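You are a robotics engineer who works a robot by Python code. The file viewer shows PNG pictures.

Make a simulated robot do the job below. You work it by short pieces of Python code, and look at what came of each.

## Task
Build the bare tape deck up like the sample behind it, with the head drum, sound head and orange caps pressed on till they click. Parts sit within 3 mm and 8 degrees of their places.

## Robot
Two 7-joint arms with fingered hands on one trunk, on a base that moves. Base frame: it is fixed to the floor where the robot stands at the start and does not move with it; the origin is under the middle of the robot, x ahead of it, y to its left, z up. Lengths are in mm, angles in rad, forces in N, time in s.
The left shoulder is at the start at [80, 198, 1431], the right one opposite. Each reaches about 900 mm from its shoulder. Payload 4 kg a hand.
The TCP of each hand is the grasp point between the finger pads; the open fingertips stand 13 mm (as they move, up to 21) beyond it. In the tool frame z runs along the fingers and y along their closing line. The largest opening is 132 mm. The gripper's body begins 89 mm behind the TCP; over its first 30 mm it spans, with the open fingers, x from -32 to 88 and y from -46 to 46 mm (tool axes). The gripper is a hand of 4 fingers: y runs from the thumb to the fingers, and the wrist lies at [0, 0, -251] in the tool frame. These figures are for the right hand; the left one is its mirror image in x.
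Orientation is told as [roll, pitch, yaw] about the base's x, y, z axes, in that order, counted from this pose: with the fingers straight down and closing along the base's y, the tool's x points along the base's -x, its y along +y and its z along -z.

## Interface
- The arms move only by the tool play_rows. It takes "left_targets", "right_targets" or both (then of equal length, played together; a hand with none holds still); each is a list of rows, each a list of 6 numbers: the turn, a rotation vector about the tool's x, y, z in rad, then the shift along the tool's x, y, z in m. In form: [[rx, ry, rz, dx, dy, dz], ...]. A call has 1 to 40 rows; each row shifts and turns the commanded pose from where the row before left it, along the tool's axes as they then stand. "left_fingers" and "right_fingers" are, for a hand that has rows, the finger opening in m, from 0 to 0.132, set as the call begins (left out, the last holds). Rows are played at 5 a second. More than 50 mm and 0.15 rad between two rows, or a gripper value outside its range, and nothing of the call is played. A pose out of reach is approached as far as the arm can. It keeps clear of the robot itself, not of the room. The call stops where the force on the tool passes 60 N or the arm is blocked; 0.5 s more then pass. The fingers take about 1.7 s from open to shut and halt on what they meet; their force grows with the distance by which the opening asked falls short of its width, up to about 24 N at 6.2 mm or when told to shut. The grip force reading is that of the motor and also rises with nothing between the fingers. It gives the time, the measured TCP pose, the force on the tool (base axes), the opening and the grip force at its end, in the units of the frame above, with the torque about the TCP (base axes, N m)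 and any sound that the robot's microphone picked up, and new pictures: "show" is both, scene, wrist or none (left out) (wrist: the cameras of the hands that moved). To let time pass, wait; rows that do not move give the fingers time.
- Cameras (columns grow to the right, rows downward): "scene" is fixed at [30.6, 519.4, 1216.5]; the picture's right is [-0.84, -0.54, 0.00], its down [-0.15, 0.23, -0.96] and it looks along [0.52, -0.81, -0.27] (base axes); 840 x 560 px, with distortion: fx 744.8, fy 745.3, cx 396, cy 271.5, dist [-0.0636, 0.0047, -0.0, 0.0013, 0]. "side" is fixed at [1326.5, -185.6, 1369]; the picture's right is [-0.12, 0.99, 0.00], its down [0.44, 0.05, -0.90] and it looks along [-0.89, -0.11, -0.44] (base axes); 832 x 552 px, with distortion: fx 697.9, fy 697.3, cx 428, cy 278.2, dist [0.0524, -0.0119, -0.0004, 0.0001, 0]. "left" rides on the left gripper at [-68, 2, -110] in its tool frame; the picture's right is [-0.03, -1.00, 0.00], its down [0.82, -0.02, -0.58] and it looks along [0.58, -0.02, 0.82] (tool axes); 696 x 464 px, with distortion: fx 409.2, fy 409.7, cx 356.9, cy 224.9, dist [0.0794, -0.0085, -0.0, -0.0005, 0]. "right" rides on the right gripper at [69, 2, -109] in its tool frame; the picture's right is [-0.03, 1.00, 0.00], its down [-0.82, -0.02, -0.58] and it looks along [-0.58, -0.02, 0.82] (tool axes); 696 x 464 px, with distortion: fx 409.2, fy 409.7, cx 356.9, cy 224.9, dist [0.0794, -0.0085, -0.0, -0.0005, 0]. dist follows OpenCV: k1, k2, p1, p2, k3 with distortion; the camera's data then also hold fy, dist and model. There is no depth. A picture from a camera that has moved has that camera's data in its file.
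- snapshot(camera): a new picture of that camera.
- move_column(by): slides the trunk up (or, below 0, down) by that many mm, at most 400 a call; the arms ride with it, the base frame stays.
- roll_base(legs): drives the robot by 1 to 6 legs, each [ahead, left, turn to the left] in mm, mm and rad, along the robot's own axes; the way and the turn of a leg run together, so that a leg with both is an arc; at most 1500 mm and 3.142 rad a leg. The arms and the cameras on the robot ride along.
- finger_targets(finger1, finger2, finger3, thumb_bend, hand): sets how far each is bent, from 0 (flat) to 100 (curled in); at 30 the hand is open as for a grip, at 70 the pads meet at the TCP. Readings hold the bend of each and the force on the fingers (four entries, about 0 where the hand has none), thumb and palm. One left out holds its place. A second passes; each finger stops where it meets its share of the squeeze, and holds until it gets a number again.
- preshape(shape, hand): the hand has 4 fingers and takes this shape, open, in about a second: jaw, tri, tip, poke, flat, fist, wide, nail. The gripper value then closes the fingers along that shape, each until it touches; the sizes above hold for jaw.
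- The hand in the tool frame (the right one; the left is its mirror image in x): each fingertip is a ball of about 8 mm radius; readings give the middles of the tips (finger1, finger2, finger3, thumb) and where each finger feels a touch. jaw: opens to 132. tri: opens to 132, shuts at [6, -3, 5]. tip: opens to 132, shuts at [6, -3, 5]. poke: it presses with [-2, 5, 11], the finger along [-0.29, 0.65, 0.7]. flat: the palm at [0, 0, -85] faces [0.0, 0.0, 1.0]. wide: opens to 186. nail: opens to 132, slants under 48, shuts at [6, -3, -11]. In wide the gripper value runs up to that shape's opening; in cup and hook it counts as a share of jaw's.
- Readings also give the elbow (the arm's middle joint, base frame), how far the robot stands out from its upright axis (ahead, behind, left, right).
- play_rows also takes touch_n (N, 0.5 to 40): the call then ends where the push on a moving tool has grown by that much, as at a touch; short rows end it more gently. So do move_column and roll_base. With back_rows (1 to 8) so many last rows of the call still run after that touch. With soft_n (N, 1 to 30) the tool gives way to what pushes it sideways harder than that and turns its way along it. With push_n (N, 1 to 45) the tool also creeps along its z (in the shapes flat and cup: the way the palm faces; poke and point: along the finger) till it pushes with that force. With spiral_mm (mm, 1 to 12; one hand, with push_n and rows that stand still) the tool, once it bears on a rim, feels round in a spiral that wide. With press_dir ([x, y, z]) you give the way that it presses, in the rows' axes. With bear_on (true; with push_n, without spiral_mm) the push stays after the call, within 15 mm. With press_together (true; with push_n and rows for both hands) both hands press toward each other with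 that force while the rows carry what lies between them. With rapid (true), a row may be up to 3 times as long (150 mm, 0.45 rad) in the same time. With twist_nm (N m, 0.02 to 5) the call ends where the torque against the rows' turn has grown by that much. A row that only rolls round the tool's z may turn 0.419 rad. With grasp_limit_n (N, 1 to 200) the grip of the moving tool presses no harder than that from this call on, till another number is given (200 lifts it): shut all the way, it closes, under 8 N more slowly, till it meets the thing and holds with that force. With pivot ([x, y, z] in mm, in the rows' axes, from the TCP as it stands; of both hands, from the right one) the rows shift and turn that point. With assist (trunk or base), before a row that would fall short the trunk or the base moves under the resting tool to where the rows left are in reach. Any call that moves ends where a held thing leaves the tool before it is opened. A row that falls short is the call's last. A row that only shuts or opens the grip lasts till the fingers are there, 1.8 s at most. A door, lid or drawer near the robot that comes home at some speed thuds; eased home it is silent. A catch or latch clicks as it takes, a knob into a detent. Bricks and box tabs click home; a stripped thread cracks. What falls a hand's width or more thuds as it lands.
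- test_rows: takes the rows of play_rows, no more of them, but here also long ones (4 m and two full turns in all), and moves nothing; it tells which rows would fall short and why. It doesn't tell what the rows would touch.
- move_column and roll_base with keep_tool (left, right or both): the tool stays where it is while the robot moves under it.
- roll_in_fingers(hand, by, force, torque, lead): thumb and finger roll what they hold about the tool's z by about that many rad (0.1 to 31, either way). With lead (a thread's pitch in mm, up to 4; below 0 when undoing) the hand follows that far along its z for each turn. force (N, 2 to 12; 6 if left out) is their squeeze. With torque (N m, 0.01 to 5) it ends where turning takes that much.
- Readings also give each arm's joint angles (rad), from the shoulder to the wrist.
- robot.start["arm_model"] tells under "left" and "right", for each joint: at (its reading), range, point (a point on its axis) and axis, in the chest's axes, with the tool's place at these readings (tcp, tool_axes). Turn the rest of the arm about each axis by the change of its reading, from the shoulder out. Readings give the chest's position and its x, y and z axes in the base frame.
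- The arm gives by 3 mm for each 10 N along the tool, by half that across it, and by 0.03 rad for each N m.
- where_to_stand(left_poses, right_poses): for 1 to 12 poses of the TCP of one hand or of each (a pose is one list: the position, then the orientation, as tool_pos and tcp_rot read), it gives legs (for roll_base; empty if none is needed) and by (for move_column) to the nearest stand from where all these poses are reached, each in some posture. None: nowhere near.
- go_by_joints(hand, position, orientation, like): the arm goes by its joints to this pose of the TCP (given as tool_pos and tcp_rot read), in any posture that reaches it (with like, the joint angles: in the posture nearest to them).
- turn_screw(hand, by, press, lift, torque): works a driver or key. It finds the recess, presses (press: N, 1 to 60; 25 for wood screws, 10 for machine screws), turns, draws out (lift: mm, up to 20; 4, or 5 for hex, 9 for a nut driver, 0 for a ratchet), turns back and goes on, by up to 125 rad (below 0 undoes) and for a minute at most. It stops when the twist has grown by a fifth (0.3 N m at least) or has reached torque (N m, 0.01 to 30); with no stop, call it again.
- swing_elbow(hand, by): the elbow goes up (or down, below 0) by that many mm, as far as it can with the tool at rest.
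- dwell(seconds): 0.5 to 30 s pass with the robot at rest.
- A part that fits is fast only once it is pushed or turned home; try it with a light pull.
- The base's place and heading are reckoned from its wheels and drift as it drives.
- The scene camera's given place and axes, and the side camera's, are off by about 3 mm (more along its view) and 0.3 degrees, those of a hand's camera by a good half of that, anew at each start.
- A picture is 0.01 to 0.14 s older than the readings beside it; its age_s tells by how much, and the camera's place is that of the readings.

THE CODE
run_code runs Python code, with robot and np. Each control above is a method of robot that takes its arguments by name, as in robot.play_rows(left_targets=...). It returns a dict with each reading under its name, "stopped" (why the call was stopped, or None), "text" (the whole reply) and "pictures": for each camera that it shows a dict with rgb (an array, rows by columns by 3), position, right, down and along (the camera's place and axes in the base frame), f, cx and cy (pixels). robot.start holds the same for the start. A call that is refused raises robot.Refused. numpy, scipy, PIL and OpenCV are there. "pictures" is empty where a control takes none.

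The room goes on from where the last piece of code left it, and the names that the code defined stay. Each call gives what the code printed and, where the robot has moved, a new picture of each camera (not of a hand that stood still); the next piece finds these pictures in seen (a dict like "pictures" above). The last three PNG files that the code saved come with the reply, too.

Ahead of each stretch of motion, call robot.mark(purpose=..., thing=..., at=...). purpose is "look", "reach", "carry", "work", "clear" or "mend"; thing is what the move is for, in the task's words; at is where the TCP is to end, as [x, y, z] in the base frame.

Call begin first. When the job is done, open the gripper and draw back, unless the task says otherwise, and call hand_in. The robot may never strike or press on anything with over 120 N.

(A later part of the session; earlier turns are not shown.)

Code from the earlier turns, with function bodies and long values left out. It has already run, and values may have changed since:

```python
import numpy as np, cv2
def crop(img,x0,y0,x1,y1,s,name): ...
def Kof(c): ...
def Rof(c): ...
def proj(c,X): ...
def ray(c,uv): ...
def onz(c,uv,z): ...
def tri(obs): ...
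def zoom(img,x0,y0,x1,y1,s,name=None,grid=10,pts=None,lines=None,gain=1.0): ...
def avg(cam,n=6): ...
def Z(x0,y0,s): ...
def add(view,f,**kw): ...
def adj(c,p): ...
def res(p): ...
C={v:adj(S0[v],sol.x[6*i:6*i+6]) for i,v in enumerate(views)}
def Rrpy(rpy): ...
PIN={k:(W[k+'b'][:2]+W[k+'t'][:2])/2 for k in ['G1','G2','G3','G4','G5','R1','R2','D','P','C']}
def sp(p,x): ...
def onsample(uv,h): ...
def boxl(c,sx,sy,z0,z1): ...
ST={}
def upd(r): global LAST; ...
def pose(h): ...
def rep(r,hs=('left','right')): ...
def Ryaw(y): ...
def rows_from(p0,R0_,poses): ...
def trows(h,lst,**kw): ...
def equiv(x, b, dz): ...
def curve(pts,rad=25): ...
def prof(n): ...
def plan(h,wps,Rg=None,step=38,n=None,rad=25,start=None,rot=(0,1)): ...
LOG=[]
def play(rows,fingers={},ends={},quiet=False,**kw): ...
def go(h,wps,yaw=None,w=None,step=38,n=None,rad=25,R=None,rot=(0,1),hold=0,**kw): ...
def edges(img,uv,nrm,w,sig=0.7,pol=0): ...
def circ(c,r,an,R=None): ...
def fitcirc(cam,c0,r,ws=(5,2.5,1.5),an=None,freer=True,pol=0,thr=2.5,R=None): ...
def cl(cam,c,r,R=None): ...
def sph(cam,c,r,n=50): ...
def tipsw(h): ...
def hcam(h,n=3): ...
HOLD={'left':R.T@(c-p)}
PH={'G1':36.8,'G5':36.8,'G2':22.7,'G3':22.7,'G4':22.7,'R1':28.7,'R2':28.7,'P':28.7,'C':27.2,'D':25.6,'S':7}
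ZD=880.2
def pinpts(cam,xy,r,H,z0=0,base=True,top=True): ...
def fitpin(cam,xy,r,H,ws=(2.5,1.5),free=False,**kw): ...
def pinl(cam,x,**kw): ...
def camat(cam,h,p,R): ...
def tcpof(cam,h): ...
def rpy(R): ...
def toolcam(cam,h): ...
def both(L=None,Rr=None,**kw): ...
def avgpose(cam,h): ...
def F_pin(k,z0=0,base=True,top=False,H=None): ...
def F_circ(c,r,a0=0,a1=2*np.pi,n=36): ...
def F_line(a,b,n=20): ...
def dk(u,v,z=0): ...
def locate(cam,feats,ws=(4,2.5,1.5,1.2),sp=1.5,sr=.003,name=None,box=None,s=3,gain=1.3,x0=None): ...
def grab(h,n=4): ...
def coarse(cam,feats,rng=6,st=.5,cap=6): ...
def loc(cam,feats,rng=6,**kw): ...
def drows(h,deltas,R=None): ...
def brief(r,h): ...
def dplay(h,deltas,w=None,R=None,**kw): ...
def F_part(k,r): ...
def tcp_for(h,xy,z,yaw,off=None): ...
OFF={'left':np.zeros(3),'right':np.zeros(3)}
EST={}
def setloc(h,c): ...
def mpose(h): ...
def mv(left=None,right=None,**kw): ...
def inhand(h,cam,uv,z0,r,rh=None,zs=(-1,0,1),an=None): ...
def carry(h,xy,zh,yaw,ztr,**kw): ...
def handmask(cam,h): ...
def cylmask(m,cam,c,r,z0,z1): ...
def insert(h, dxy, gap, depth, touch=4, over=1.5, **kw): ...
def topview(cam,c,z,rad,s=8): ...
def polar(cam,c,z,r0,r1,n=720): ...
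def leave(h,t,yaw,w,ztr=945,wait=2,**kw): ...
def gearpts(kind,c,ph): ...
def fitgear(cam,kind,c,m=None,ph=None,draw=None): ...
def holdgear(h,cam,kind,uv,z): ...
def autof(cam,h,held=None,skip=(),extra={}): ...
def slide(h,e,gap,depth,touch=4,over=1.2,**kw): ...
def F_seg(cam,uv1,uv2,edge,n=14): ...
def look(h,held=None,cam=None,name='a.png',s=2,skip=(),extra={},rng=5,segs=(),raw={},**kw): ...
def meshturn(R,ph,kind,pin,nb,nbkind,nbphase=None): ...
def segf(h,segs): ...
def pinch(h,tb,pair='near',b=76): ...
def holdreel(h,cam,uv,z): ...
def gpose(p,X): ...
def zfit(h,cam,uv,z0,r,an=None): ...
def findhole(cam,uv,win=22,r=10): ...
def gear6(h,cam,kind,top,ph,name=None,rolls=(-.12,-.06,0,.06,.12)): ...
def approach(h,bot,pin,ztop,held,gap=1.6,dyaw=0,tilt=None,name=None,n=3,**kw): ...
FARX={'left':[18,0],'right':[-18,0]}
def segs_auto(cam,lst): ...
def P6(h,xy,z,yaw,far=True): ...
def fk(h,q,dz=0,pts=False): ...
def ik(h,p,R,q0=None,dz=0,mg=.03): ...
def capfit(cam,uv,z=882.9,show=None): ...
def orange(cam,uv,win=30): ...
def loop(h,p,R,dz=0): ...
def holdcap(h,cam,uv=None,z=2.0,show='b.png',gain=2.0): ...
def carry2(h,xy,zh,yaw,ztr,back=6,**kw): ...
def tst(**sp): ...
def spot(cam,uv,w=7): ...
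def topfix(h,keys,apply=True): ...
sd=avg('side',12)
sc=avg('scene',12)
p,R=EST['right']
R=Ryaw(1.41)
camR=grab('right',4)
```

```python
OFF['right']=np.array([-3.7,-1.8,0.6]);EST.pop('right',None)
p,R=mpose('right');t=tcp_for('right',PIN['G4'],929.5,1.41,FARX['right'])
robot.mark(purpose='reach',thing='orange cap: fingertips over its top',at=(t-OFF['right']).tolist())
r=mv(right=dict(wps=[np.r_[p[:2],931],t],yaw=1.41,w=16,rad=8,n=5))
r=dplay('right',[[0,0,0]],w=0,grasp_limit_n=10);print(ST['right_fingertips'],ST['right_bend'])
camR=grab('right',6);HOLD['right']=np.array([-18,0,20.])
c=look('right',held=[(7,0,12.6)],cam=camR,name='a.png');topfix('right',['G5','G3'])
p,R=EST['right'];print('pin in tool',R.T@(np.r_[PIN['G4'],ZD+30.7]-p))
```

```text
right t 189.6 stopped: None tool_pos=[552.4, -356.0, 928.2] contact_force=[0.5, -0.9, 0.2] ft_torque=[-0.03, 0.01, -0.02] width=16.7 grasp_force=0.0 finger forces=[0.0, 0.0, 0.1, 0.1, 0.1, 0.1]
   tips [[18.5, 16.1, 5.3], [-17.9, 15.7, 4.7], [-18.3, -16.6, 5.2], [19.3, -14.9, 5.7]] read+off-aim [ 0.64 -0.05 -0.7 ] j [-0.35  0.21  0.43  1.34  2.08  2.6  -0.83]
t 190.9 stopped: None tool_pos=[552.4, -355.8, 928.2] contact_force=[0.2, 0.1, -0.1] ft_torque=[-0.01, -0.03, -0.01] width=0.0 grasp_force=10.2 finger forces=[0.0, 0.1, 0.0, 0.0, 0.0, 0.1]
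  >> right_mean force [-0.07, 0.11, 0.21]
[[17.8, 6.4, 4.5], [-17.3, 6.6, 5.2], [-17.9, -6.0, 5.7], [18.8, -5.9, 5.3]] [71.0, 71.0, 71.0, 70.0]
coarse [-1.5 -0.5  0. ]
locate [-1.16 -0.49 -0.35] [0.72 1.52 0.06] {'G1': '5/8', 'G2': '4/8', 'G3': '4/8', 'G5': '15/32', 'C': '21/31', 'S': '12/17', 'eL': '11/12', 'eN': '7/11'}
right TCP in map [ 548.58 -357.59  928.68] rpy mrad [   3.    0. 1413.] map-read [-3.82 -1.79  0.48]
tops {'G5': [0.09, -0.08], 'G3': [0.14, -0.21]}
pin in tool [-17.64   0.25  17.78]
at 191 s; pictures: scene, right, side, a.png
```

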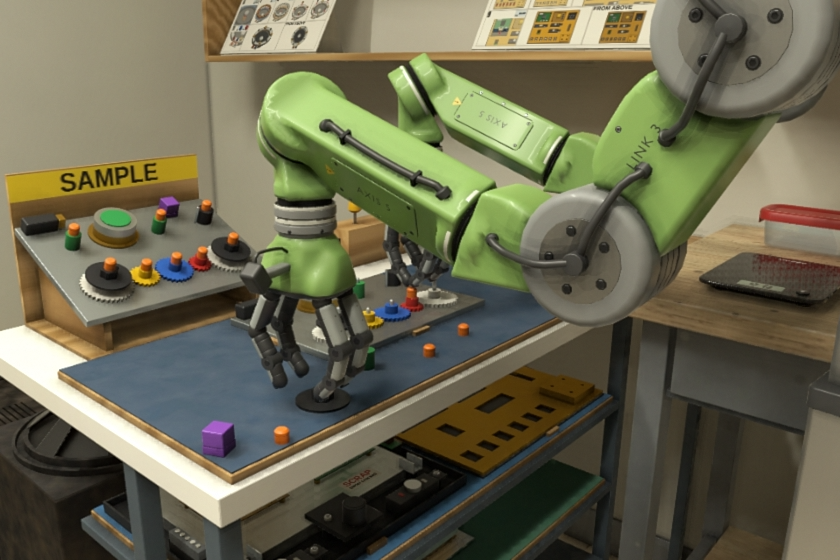

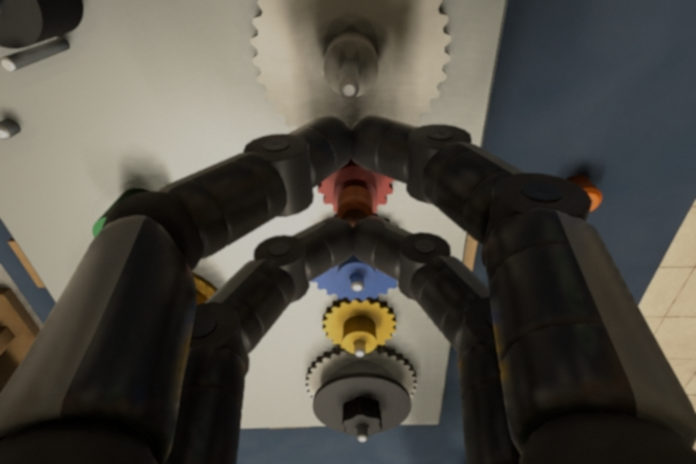

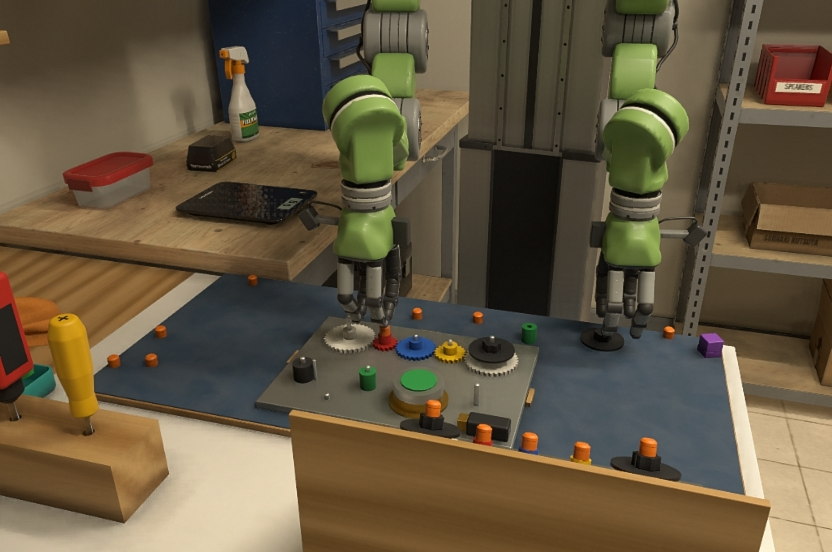

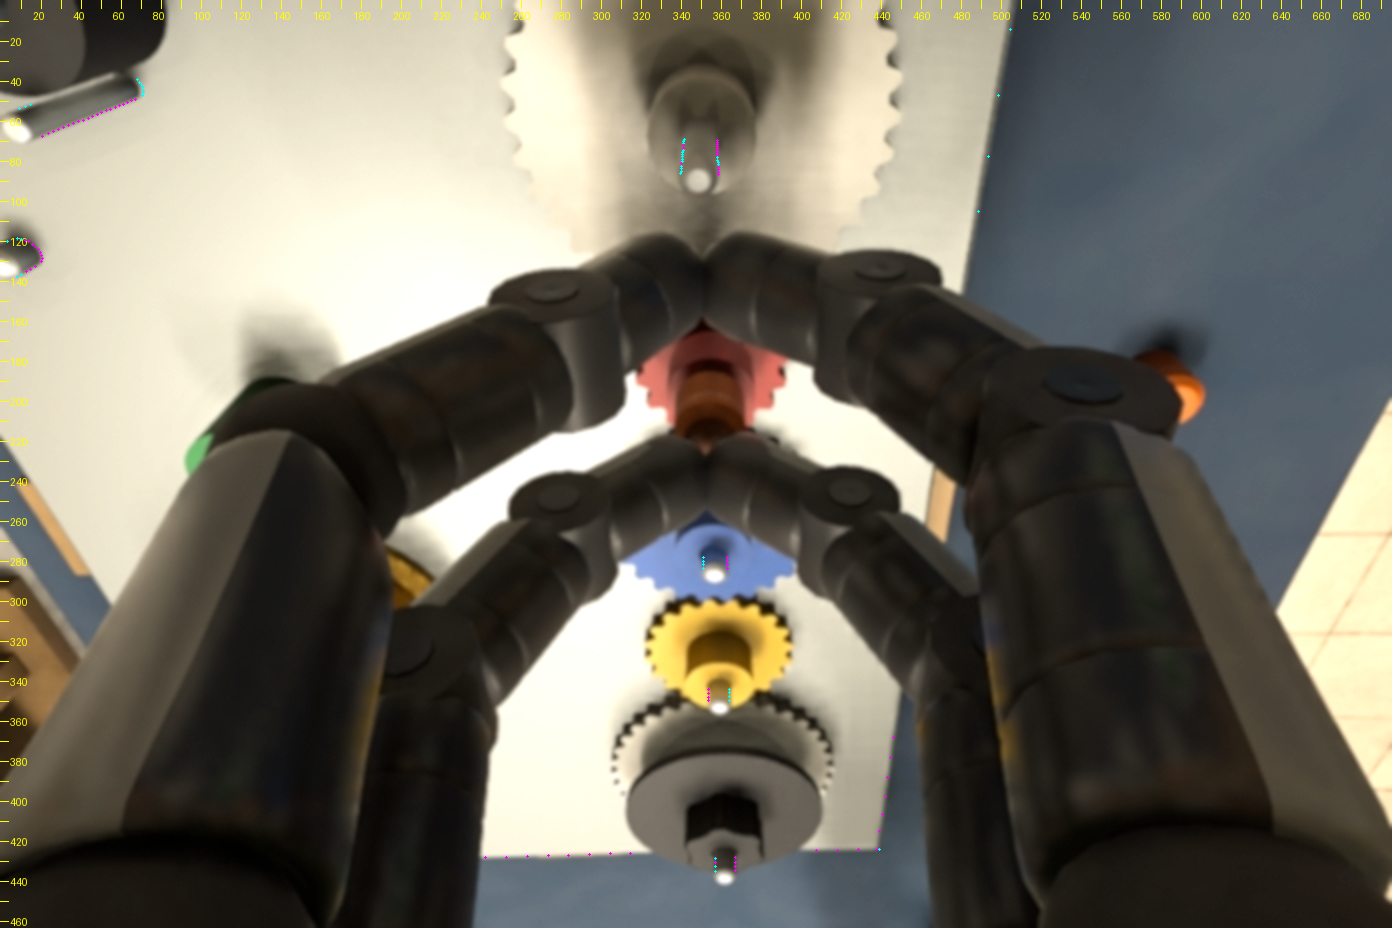

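```python
robot.mark(purpose='work',thing='orange cap: press till it clicks',at=(pose('right')[0]-[0,0,6]).tolist())
z0=pose('right')[0][2]
r=dplay('right',[[0,0,-3.3]]+[[-.26,-.1,-1.5]]*8,R=Ryaw(1.41),touch_n=16);EST.pop('right',None)
print('down',z0-pose('right')[0][2],ST['right_fingertips'])
camR=grab('right',6);zoom(camR['rgb'],280,140,430,290,6,'c.png',gain=1.8)
sc=avg('scene',10);cam=C['scene'];u,v=proj(cam,np.r_[PIN['G4'],ZD+22])[0].round().astype(int);an=np.linspace(0,6.29,40)
zoom(sc['rgb'],u-30,v-30,u+30,v+20,16,'b.png',gain=1.5,lines=[proj(cam,circ(np.r_[PIN['G4'],ZD+z],r_,an)) for z,r_ in((29.5,4.8),(16.05,9.05))])
```

```text
t 193.1 stopped: stopped in row 8 (right hand): the force on the tool changed by as much as was asked; the commanded pose now lies on the row's line, as far along as the tool got tool_pos=[551.9, -356.9, 925.1] contact_force=[0.2, -0.3, 1.7] ft_torque=[0.03, 0.02, 0.0] width=0.0 grasp_force=8.2 finger forces=[0.0, 0.1, 0.1, 0.0, 0.1, 0.1]
  >> heard snap
  >> stopped in row 8 (right hand) the force on the tool changed by as much as was asked; the commanded pose now lies on the row's line, as far along as the tool got
down 3.1000000000000227 [[18.3, 6.3, 5.0], [-17.9, 4.6, 5.1], [-17.9, -6.0, 5.7], [19.1, -5.4, 3.9]]
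at 193 s; pictures: scene, right, side, c.png, b.png
```

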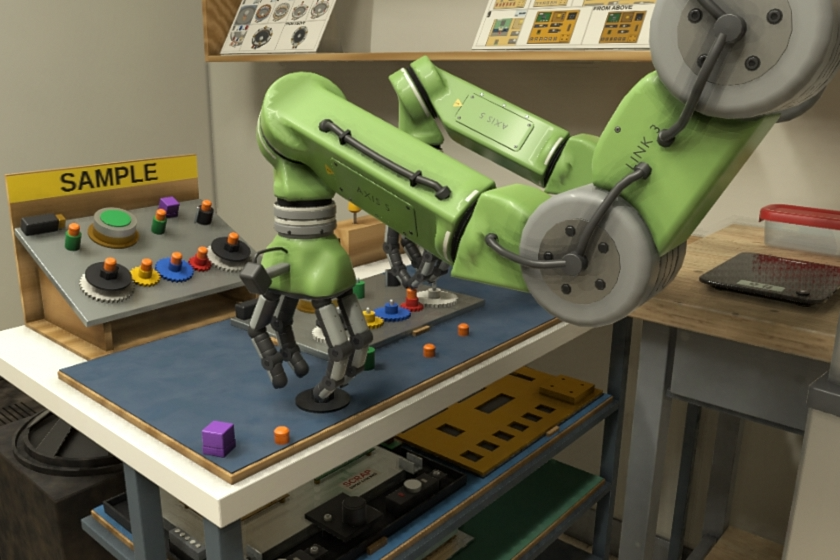

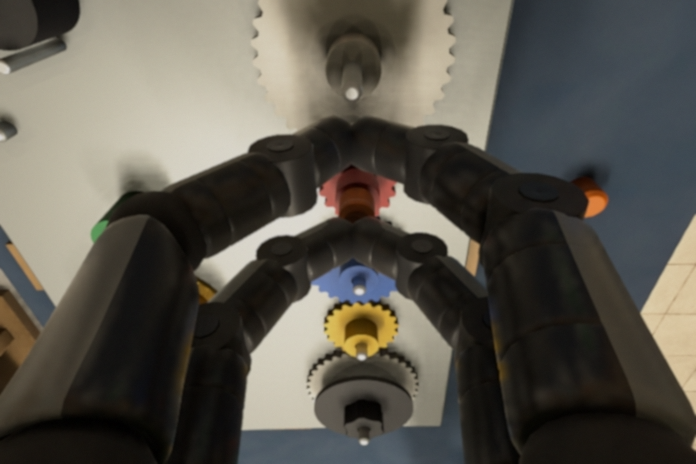

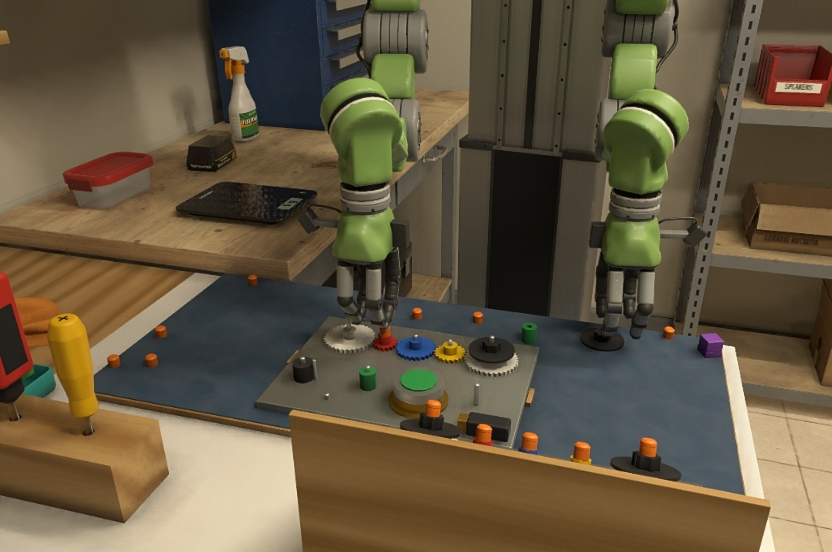

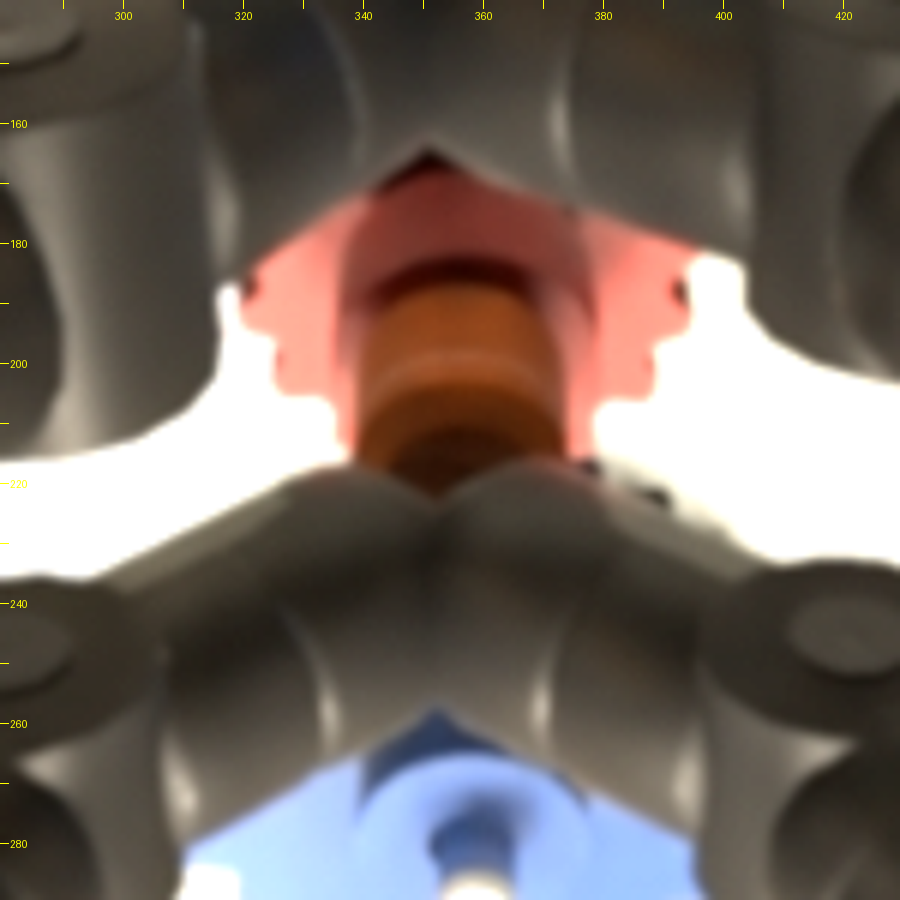

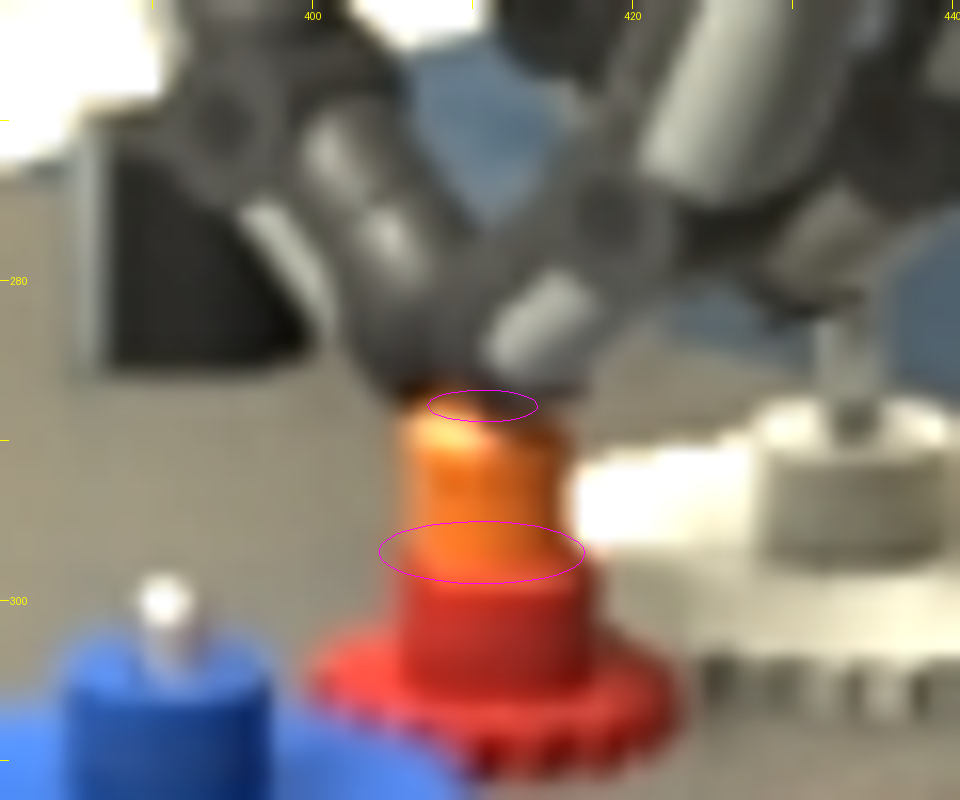

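```python
def pulltest(h,k,ztop,pair,yaw=1.41,lim=10,up=3.5,zin=2.2):
    EST.pop(h,None);t=tcp_for(h,PIN[k],ztop+zin,yaw,pair)
    robot.mark(purpose='work',thing='orange cap: light pull',at=(t-OFF[h]).tolist())
    mv(**{h:dict(wps=[t],yaw=yaw,w=28,wait=2,n=3)})
    dplay(h,[[0,0,0]],w=0,grasp_limit_n=lim);z0=pose(h)[0][2]
    r=dplay(h,[[0,0,up/2]]*2+[[0,0,0]]*2,R=Ryaw(yaw));EST.pop(h,None)
    print('rose',round(pose(h)[0][2]-z0,1),'of',up,'mean force',ST[h+'_mean force'])
pulltest('right','G4',ZD+29,FARX['right'])
camR=grab('right',6);holdcap('right',camR,uv=orange(camR,(352,245)),z=2.,show='c.png',gain=1.5)
```

```text
right t 195.2 stopped: None tool_pos=[550.3, -356.4, 909.4] contact_force=[0.0, -0.5, -0.5] ft_torque=[0.02, -0.02, 0.01] width=28.0 grasp_force=0.0 finger forces=[0.1, 0.0, 0.1, 0.0, 0.0, 0.1]
   tips [[17.4, 22.7, 5.0], [-18.0, 22.0, 4.4], [-17.1, -21.6, 5.0], [19.2, -21.2, 4.6]] read+off-aim [-1.69 -0.29 -1.52] j [-0.36  0.22  0.36  1.35  2.14  2.52 -0.76]
t 197.1 stopped: None tool_pos=[550.7, -354.8, 909.5] contact_force=[-0.5, 1.3, -2.0] ft_torque=[-0.07, 0.02, 0.02] width=4.5 grasp_force=10.0 finger forces=[0.1, 9.0, 8.3, 0.1, 0.0, 0.0]
  >> right_mean force [0.05, 0.43, -0.24]
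  >> right_touch [None, [-18.1, 5.6, 4.0], [-18.6, -7.6, 4.2], None]
t 198.0 stopped: None tool_pos=[551.1, -355.6, 914.4] contact_force=[-0.6, 0.0, -0.8] ft_torque=[0.02, 0.0, 0.01] width=4.5 grasp_force=9.6 finger forces=[0.1, 8.5, 8.3, 0.0, 0.0, 0.1]
  >> right_mean force [-0.37, 0.04, 0.0]
  >> right_touch [None, [-17.9, 6.4, 3.6], [-18.6, -7.2, 4.3], None]
  >> heard pop
rose 4.9 of 3.5 mean force [-0.37, 0.04, 0.0]
top [-18.88  -0.81   2.  ] 5.06 44 base [-18.08  -1.06  14.55] 27 lean deg [ 3.6 -1.2]
at 198 s; pictures: scene, right, side, c.png
```

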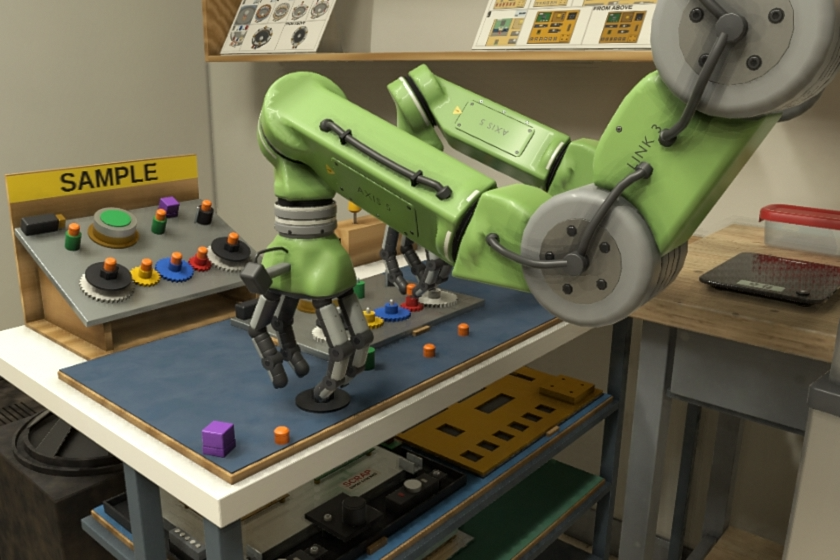

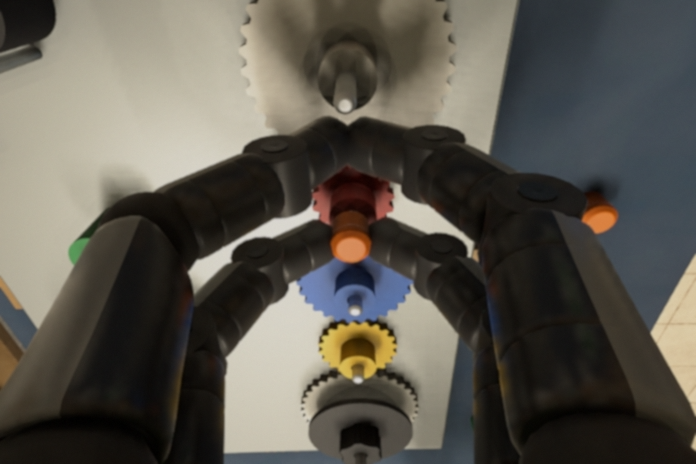

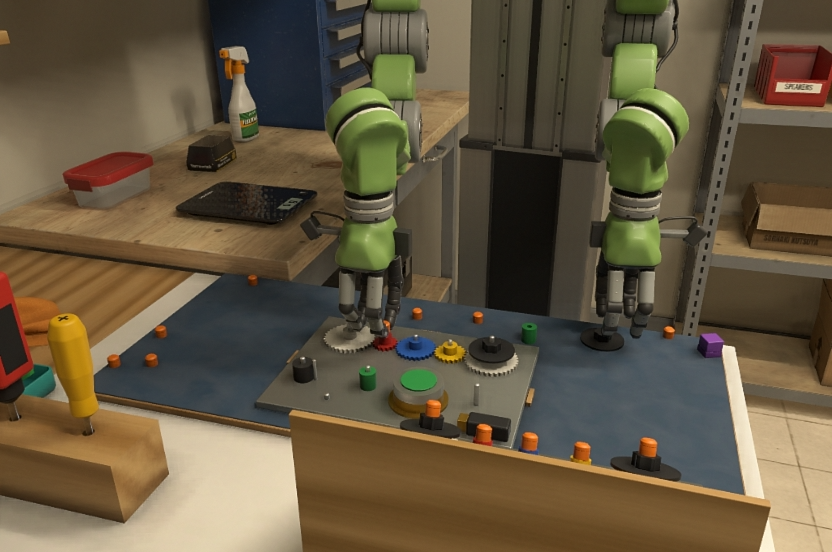

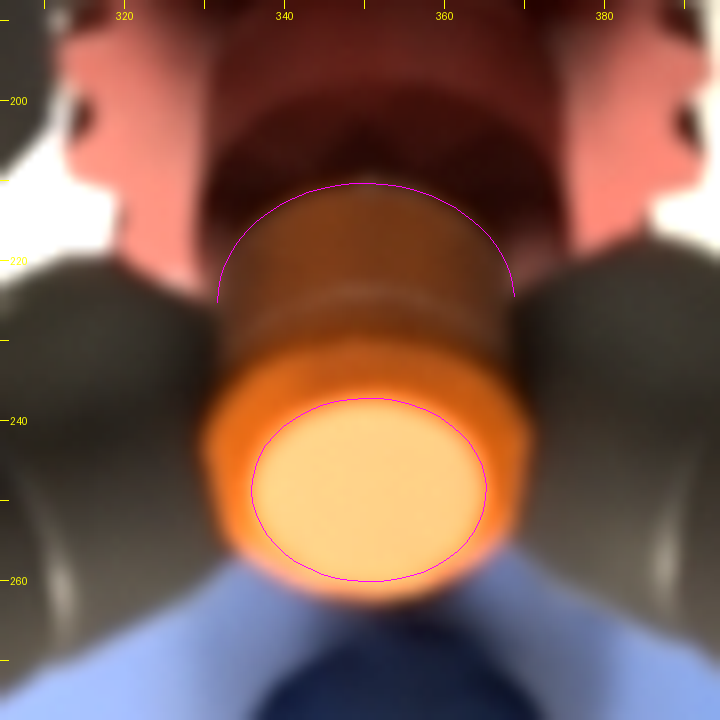

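```python
robot.mark(purpose='mend',thing='orange cap: lift clear and set on again',at=(pose('right')[0]+[0,0,4.5]).tolist())
r=dplay('right',[[0,0,2.5],[0,0,2]],R=Ryaw(1.41));EST.pop('right',None)
camR=grab('right',6);bot=holdcap('right',camR,uv=orange(camR,(352,247)),z=1.0,show='c.png',gain=1.5)
c=look('right',held=[(7,0,12.6)],cam=camR,name=None);topfix('right',['G5','G3'])
p,R=EST['right'];b=p+R@bot;e=PIN['G4']-b[:2];gap=b[2]-ZD-23.2;print(e,gap)
```

```text
t 198.8 stopped: None tool_pos=[551.5, -356.4, 917.5] contact_force=[-0.1, 0.3, -0.2] ft_torque=[-0.04, -0.02, -0.01] width=4.5 grasp_force=9.9 finger forces=[0.0, 8.5, 8.7, 0.1, 0.1, 0.0]
  >> right_touch [None, [-17.8, 6.3, 4.4], [-17.8, -7.0, 4.3], None]
top [-18.18  -0.74   1.  ] 5.03 44 base [-17.57  -1.13  13.55] 29 lean deg [ 2.8 -1.8]
coarse [0.  0.5 0. ]
locate [-0.15  0.51 -0.26] [-0.36  1.3  -1.31] {'G2': '1/8', 'G3': '3/8', 'G5': '17/32', 'C': '23/23', 'eL': '10/11', 'eN': '12/12'}
right TCP in map [ 547.56 -356.92  917.79] rpy mrad [   4.    9. 1410.] map-read [-3.94 -0.52  0.29]
tops {'G5': [-0.46, 0.24], 'G3': [-0.24, 0.03]}
[-0.82  0.02] 0.6817908442168807
at 199 s; pictures: scene, right, side, c.png
```

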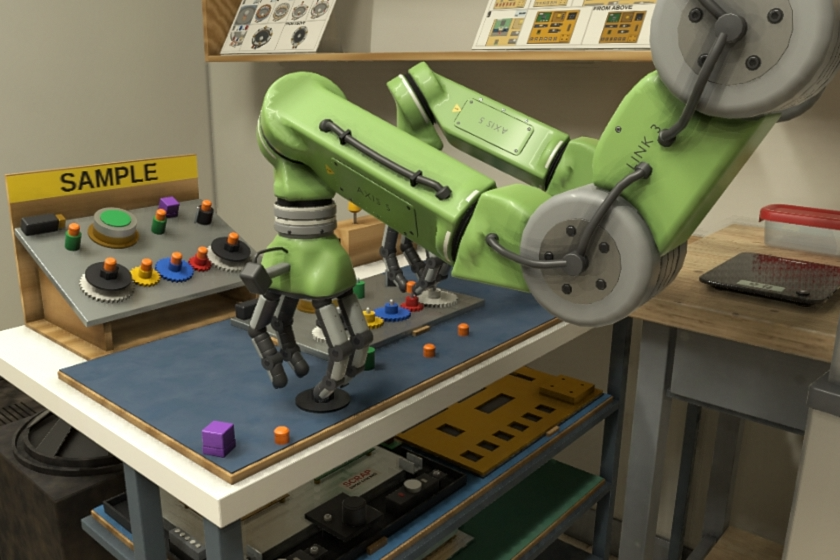

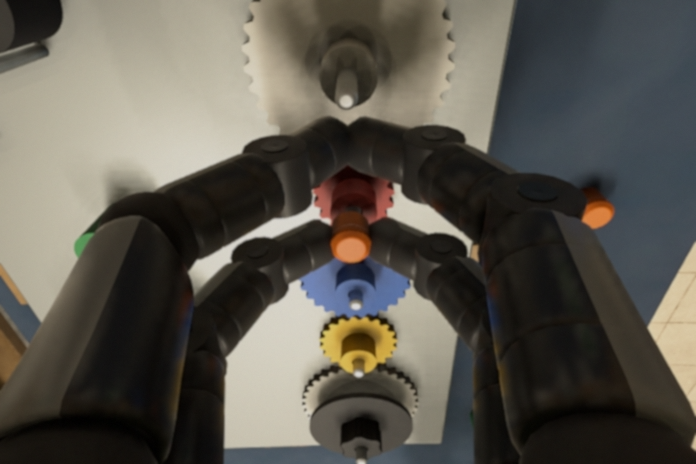

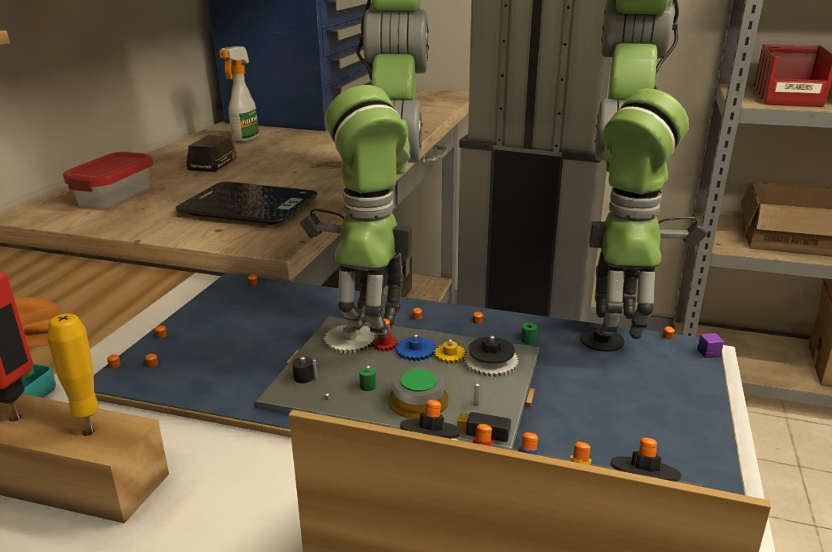

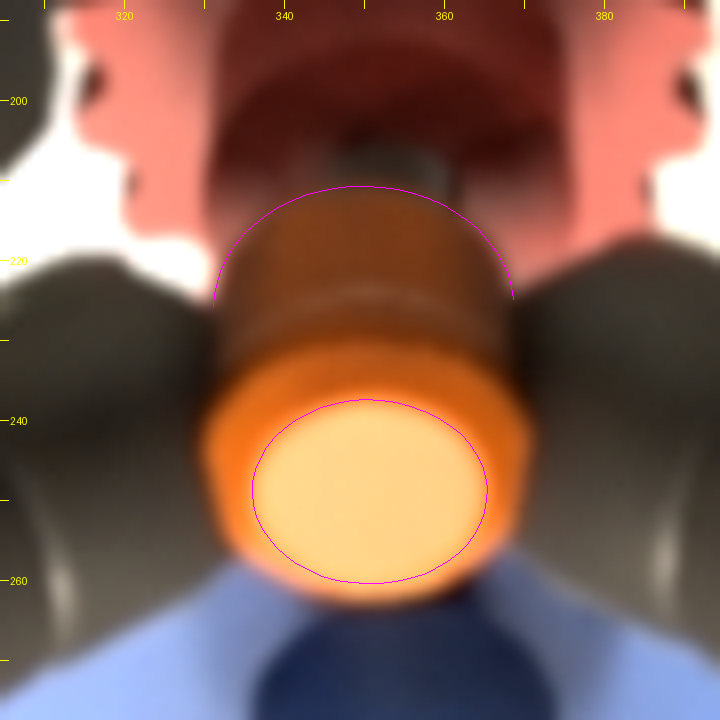

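```python
def setcap(h,e,gap,f=.7):
    z0=pose(h)[0][2];rest=gap+5.2+1.3;d=[[*(np.array(e)*f),-min(.6,max(gap-.5,0))]];rest+=d[0][2];n=int(np.ceil(rest/1.7));d+=[[0,0,-rest/n]]*n
    r=dplay(h,d,R=mpose(h)[1],touch_n=3);EST.pop(h,None);print('went down',round(z0-pose(h)[0][2],1),'of',round(gap+5.2,1));return r
def abovecap(h,k,pair,yaw=1.41):
    EST.pop(h,None);t=tcp_for(h,PIN[k],ZD+PH[k]+7.6+14+4,yaw,pair)
    robot.mark(purpose='reach',thing='orange cap: fingertips over its top',at=(t-OFF[h]).tolist())
    return mv(**{h:dict(wps=[t],yaw=yaw,w=24,wait=2,n=3)})
def press(h,k,pair,touch=16,comp=(-.26,-.1),rows=8,wait=3):
    p,R=mpose(h);b=p+R@np.array([pair[0],pair[1],14.]);e=PIN[k]-b[:2];gap=b[2]-(ZD+PH[k]+7.6);print('press: off',e.round(1),'gap',round(gap,1))
    robot.mark(purpose='work',thing='orange cap: press till it clicks',at=(pose(h)[0]+[*e,-gap-2]).tolist())
    z0=pose(h)[0][2]
    r=dplay(h,[[*(e*.4),0]]*2+[[0,0,0]]*wait+[[0,0,-max(gap-.4,0)]]+[[*comp,-1.5]]*rows,w=0,R=R,touch_n=touch,grasp_limit_n=10);EST.pop(h,None)
    print('down',round(z0-pose(h)[0][2],1),ST[h+'_fingertips']);return 'snap' in str(r.get('heard'))
robot.mark(purpose='carry',thing='orange cap',at=(pose('right')[0]-[0,0,6]).tolist())
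r=setcap('right',e,gap)
camR=grab('right',4);holdcap('right',camR,uv=orange(camR,(352,247)),z=1.0,show='c.png',gain=1.5)
```

```text
t 200.3 stopped: None tool_pos=[550.7, -357.0, 911.1] contact_force=[-0.1, 0.5, 0.4] ft_torque=[-0.01, 0.03, 0.0] width=4.5 grasp_force=10.0 finger forces=[0.1, 8.6, 8.5, 0.0, 0.1, 0.1]
  >> right_touch [None, [-18.4, 6.4, 3.5], [-17.8, -7.4, 4.5], None]
went down 6.4 of 5.9
top [-18.2   -0.74   1.  ] 5.03 44 base [-17.51  -1.04  13.55] 30 lean deg [ 3.1 -1.4]
at 200 s; pictures: scene, right, side, c.png
```

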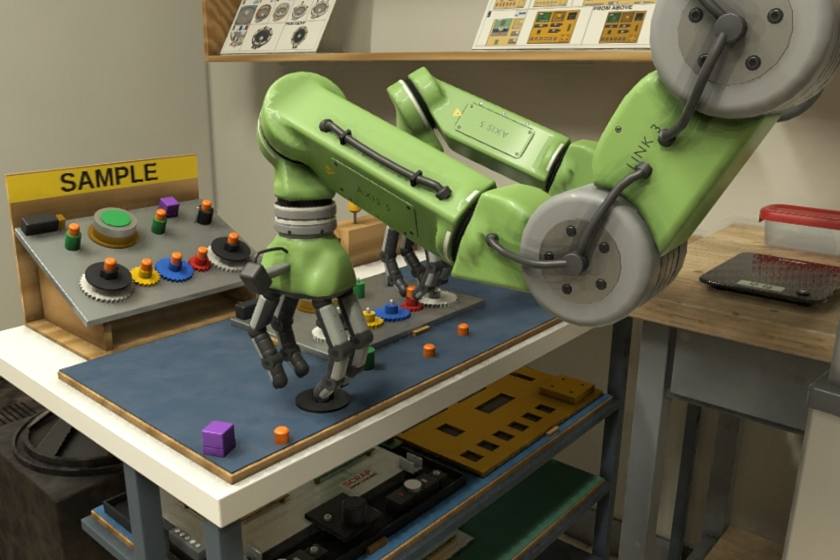

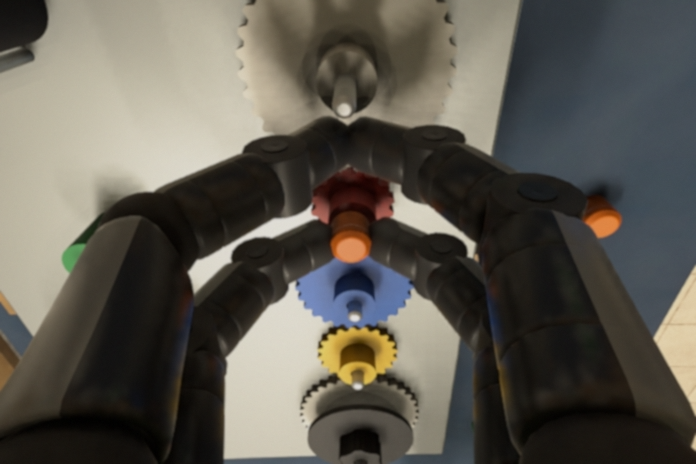

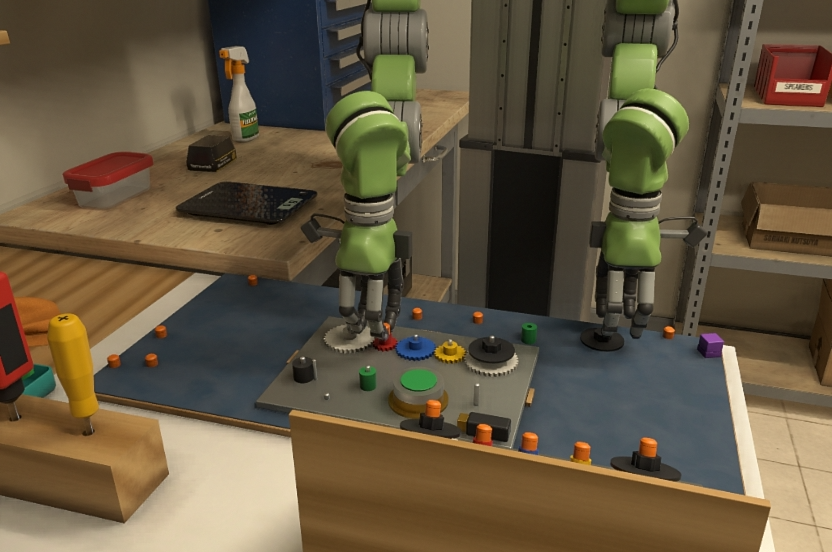

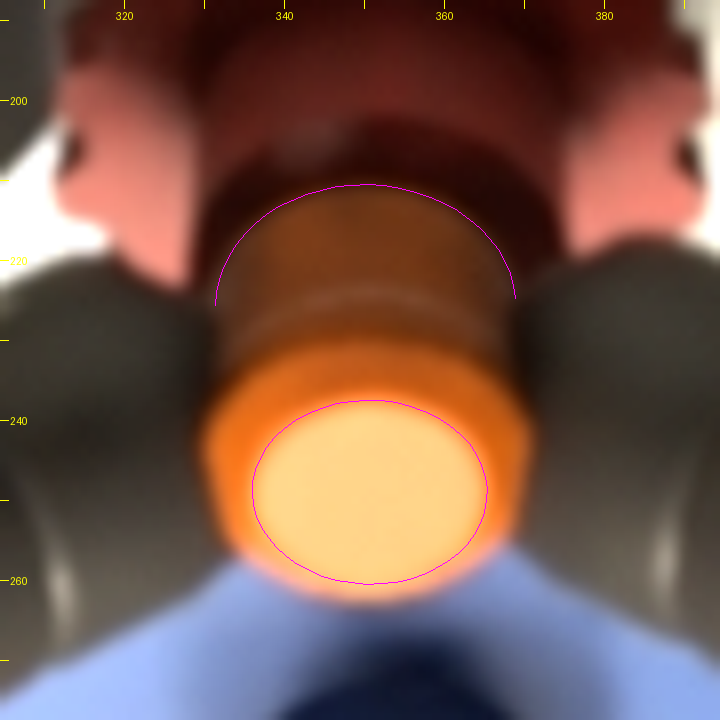

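```python
r=abovecap('right','G4',FARX['right'])
HOLD['right']=np.array([-18,0,18.])
c=look('right',held=[(7,0,12.6)],name=None);topfix('right',['G5','G3'])
ok=press('right','G4',FARX['right'],touch=20,rows=10)
camR=grab('right',6);zoom(camR['rgb'],280,140,430,290,6,'c.png',gain=1.8)
```

```text
right t 202.2 stopped: None tool_pos=[551.0, -356.6, 928.4] contact_force=[0.7, 0.5, -0.3] ft_torque=[0.03, 0.02, 0.04] width=22.8 grasp_force=0.0 finger forces=[0.0, 0.0, 0.0, 0.1, 0.0, 0.1]
   tips [[18.5, 20.4, 5.7], [-18.7, 19.7, 5.4], [-17.8, -20.2, 5.0], [18.9, -20.0, 5.5]] read+off-aim [-0.65  0.5  -0.31] j [-0.36  0.21  0.42  1.35  2.08  2.59 -0.81]
coarse [-0.5 -1.   0. ]
locate [-0.56 -0.35  0.01] [-1.84  0.88 -2.8 ] {'G1': '4/8', 'G2': '3/8', 'G3': '2/8', 'G5': '18/32', 'C': '21/31', 'S': '13/16', 'eL': '13/13', 'eN': '13/13'}
right TCP in map [ 547.96 -356.37  928.94] rpy mrad [  -3.    4. 1402.] map-read [-3.04  0.23  0.54]
tops {'G5': [-0.25, 0.42], 'G3': [-0.08, 0.34]}
press: off [-0.2 -0.9] gap 3.9
t 206.6 stopped: stopped in row 15 (right hand): the force on the tool changed by as much as was asked; the commanded pose now lies on the row's line, as far along as the tool got tool_pos=[552.9, -356.4, 924.8] contact_force=[1.2, 0.2, 1.9] ft_torque=[0.03, 0.01, 0.02] width=0.2 grasp_force=5.1 finger forces=[0.0, 0.0, 0.0, 0.0, 0.0, 0.1]
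  >> heard snap
  >> stopped in row 15 (right hand) the force on the tool changed by as much as was asked; the commanded pose now lies on the row's line, as far along as the tool got
down 3.6 [[18.1, 7.0, 5.1], [-17.8, 6.2, 4.0], [-17.9, -5.0, 5.7], [18.9, -3.6, 4.9]]
at 207 s; pictures: scene, right, side, c.png
```

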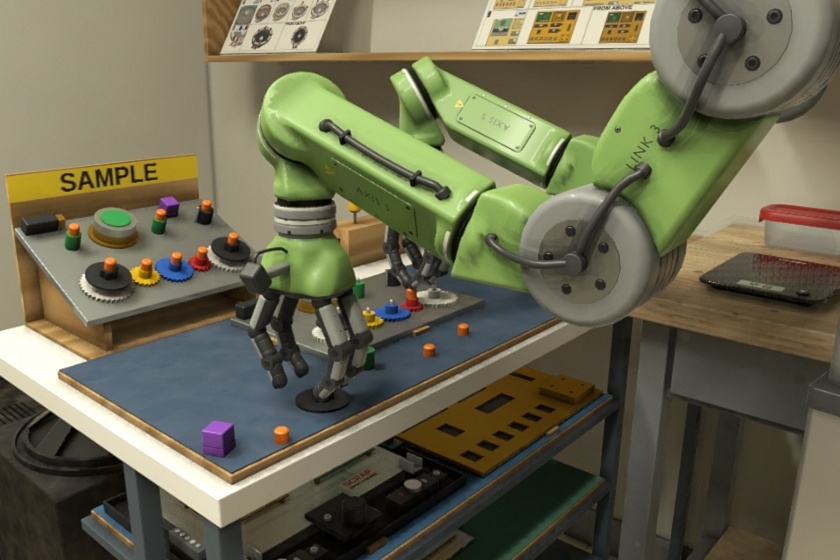

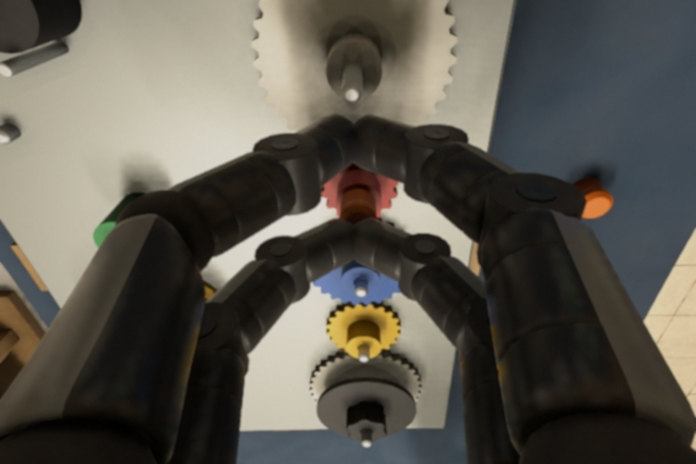

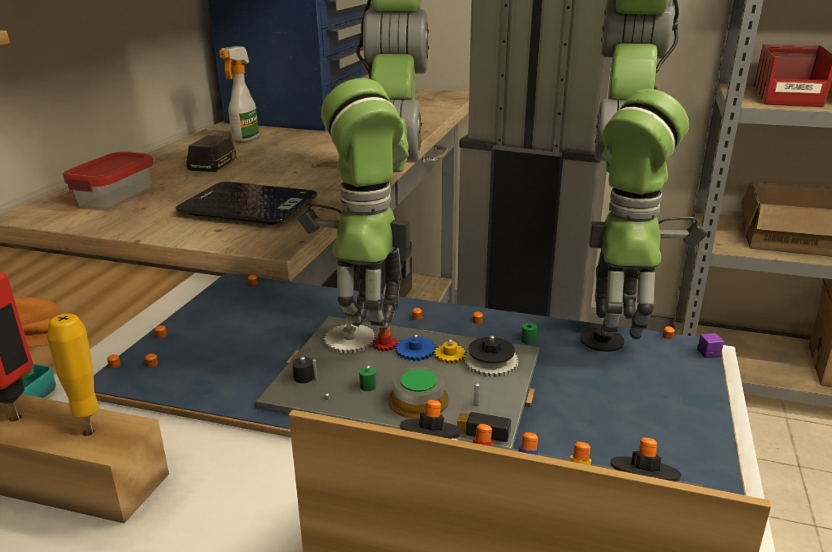

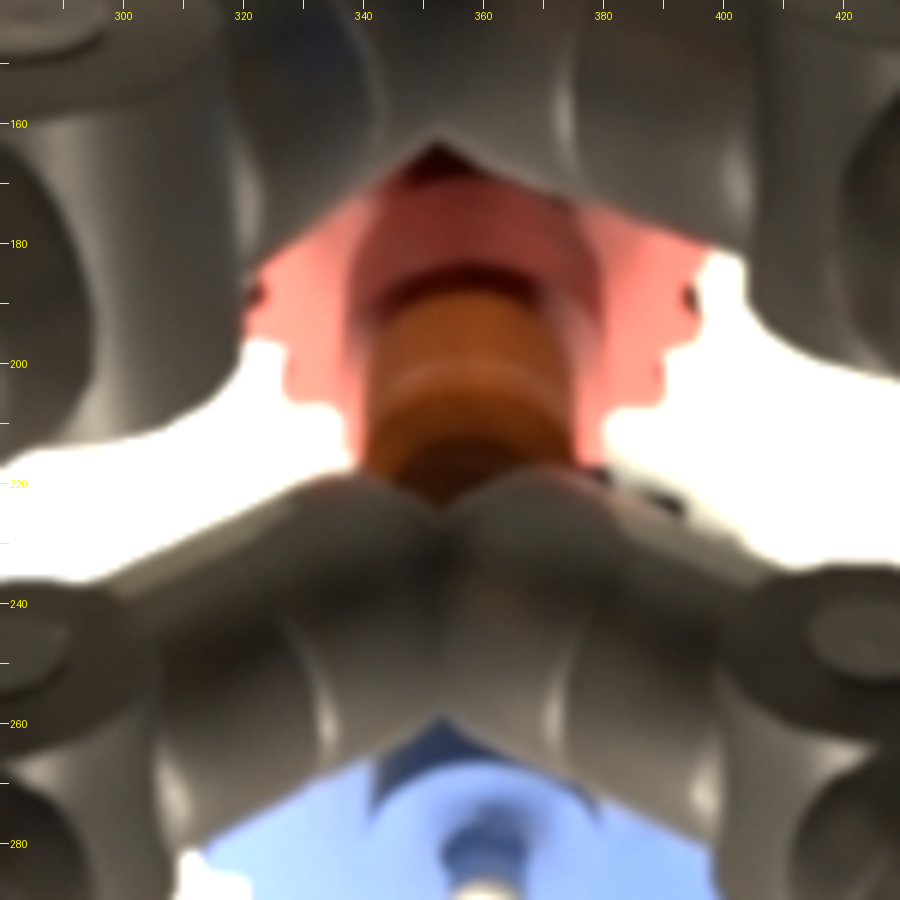

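```python
def pulltest(h,k,ztop,pair,yaw=1.41,lim=6,zin=2.4,touch=2.0,thing='orange cap: light pull'):
    EST.pop(h,None);t=tcp_for(h,PIN[k],ztop+zin,yaw,pair)
    robot.mark(purpose='work',thing=thing,at=(t-OFF[h]).tolist())
    mv(**{h:dict(wps=[t],yaw=yaw,w=24,wait=2,n=3)})
    dplay(h,[[0,0,0]],w=0,grasp_limit_n=lim);z0=pose(h)[0][2];f0=ST[h+'_mean force']
    r=dplay(h,[[0,0,.5]]*6,R=Ryaw(yaw),touch_n=touch);EST.pop(h,None)
    print('rose',round(pose(h)[0][2]-z0,1),'force before',f0,'after',ST[h+'_contact_force'],'HOLDS' if r['stopped'] and 'pop' not in str(r.get('heard')) else 'CHECK')
pulltest('right','G4',ZD+29,FARX['right'])
camR=grab('right',6);holdcap('right',camR,uv=orange(camR,(352,245)),z=2.,show='c.png',gain=1.5)
```

```text
right t 208.7 stopped: None tool_pos=[546.9, -358.0, 909.1] contact_force=[-0.2, 1.6, -0.6] ft_torque=[0.02, 0.03, 0.02] width=23.8 grasp_force=0.1 finger forces=[0.1, 0.0, 0.0, 0.0, 0.0, 0.1]
   tips [[17.5, 19.6, 5.1], [-17.6, 19.5, 4.5], [-17.6, -20.8, 4.2], [18.4, -19.9, 5.5]] read+off-aim [-4.03 -0.39 -1.96] j [-0.35  0.22  0.37  1.35  2.14  2.52 -0.76]
t 210.2 stopped: None tool_pos=[547.1, -358.3, 908.6] contact_force=[0.4, -0.7, -0.7] ft_torque=[0.01, -0.02, -0.01] width=2.5 grasp_force=6.2 finger forces=[0.0, 5.8, 5.6, 0.0, 0.1, 0.0]
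  >> right_mean force [0.0, 0.11, 0.01]
  >> right_touch [None, [-19.3, 5.3, 5.5], [-18.8, -9.3, 5.8], None]
t 211.3 stopped: stopped in row 3 (right hand): the force on the tool changed by as much as was asked; the commanded pose now lies on the row's line, as far along as the tool got tool_pos=[547.6, -358.3, 909.5] contact_force=[-1.1, 0.4, -1.5] ft_torque=[0.0, 0.03, 0.01] width=3.1 grasp_force=5.9 finger forces=[0.0, 6.2, 5.2, 0.0, 0.1, 0.0]
  >> right_touch [None, [-18.9, 5.2, 4.5], [-18.6, -8.9, 3.8], None]
  >> stopped in row 3 (right hand) the force on the tool changed by as much as was asked; the commanded pose now lies on the row's line, as far along as the tool got
rose 0.9 force before [0.0, 0.11, 0.01] after [-1.1, 0.4, -1.5] HOLDS
top [-21.48  -2.3    2.  ] 4.98 44 base [-20.78  -2.37  14.55] 28 lean deg [ 3.2 -0.3]
at 211 s; pictures: scene, right, side, c.png
```

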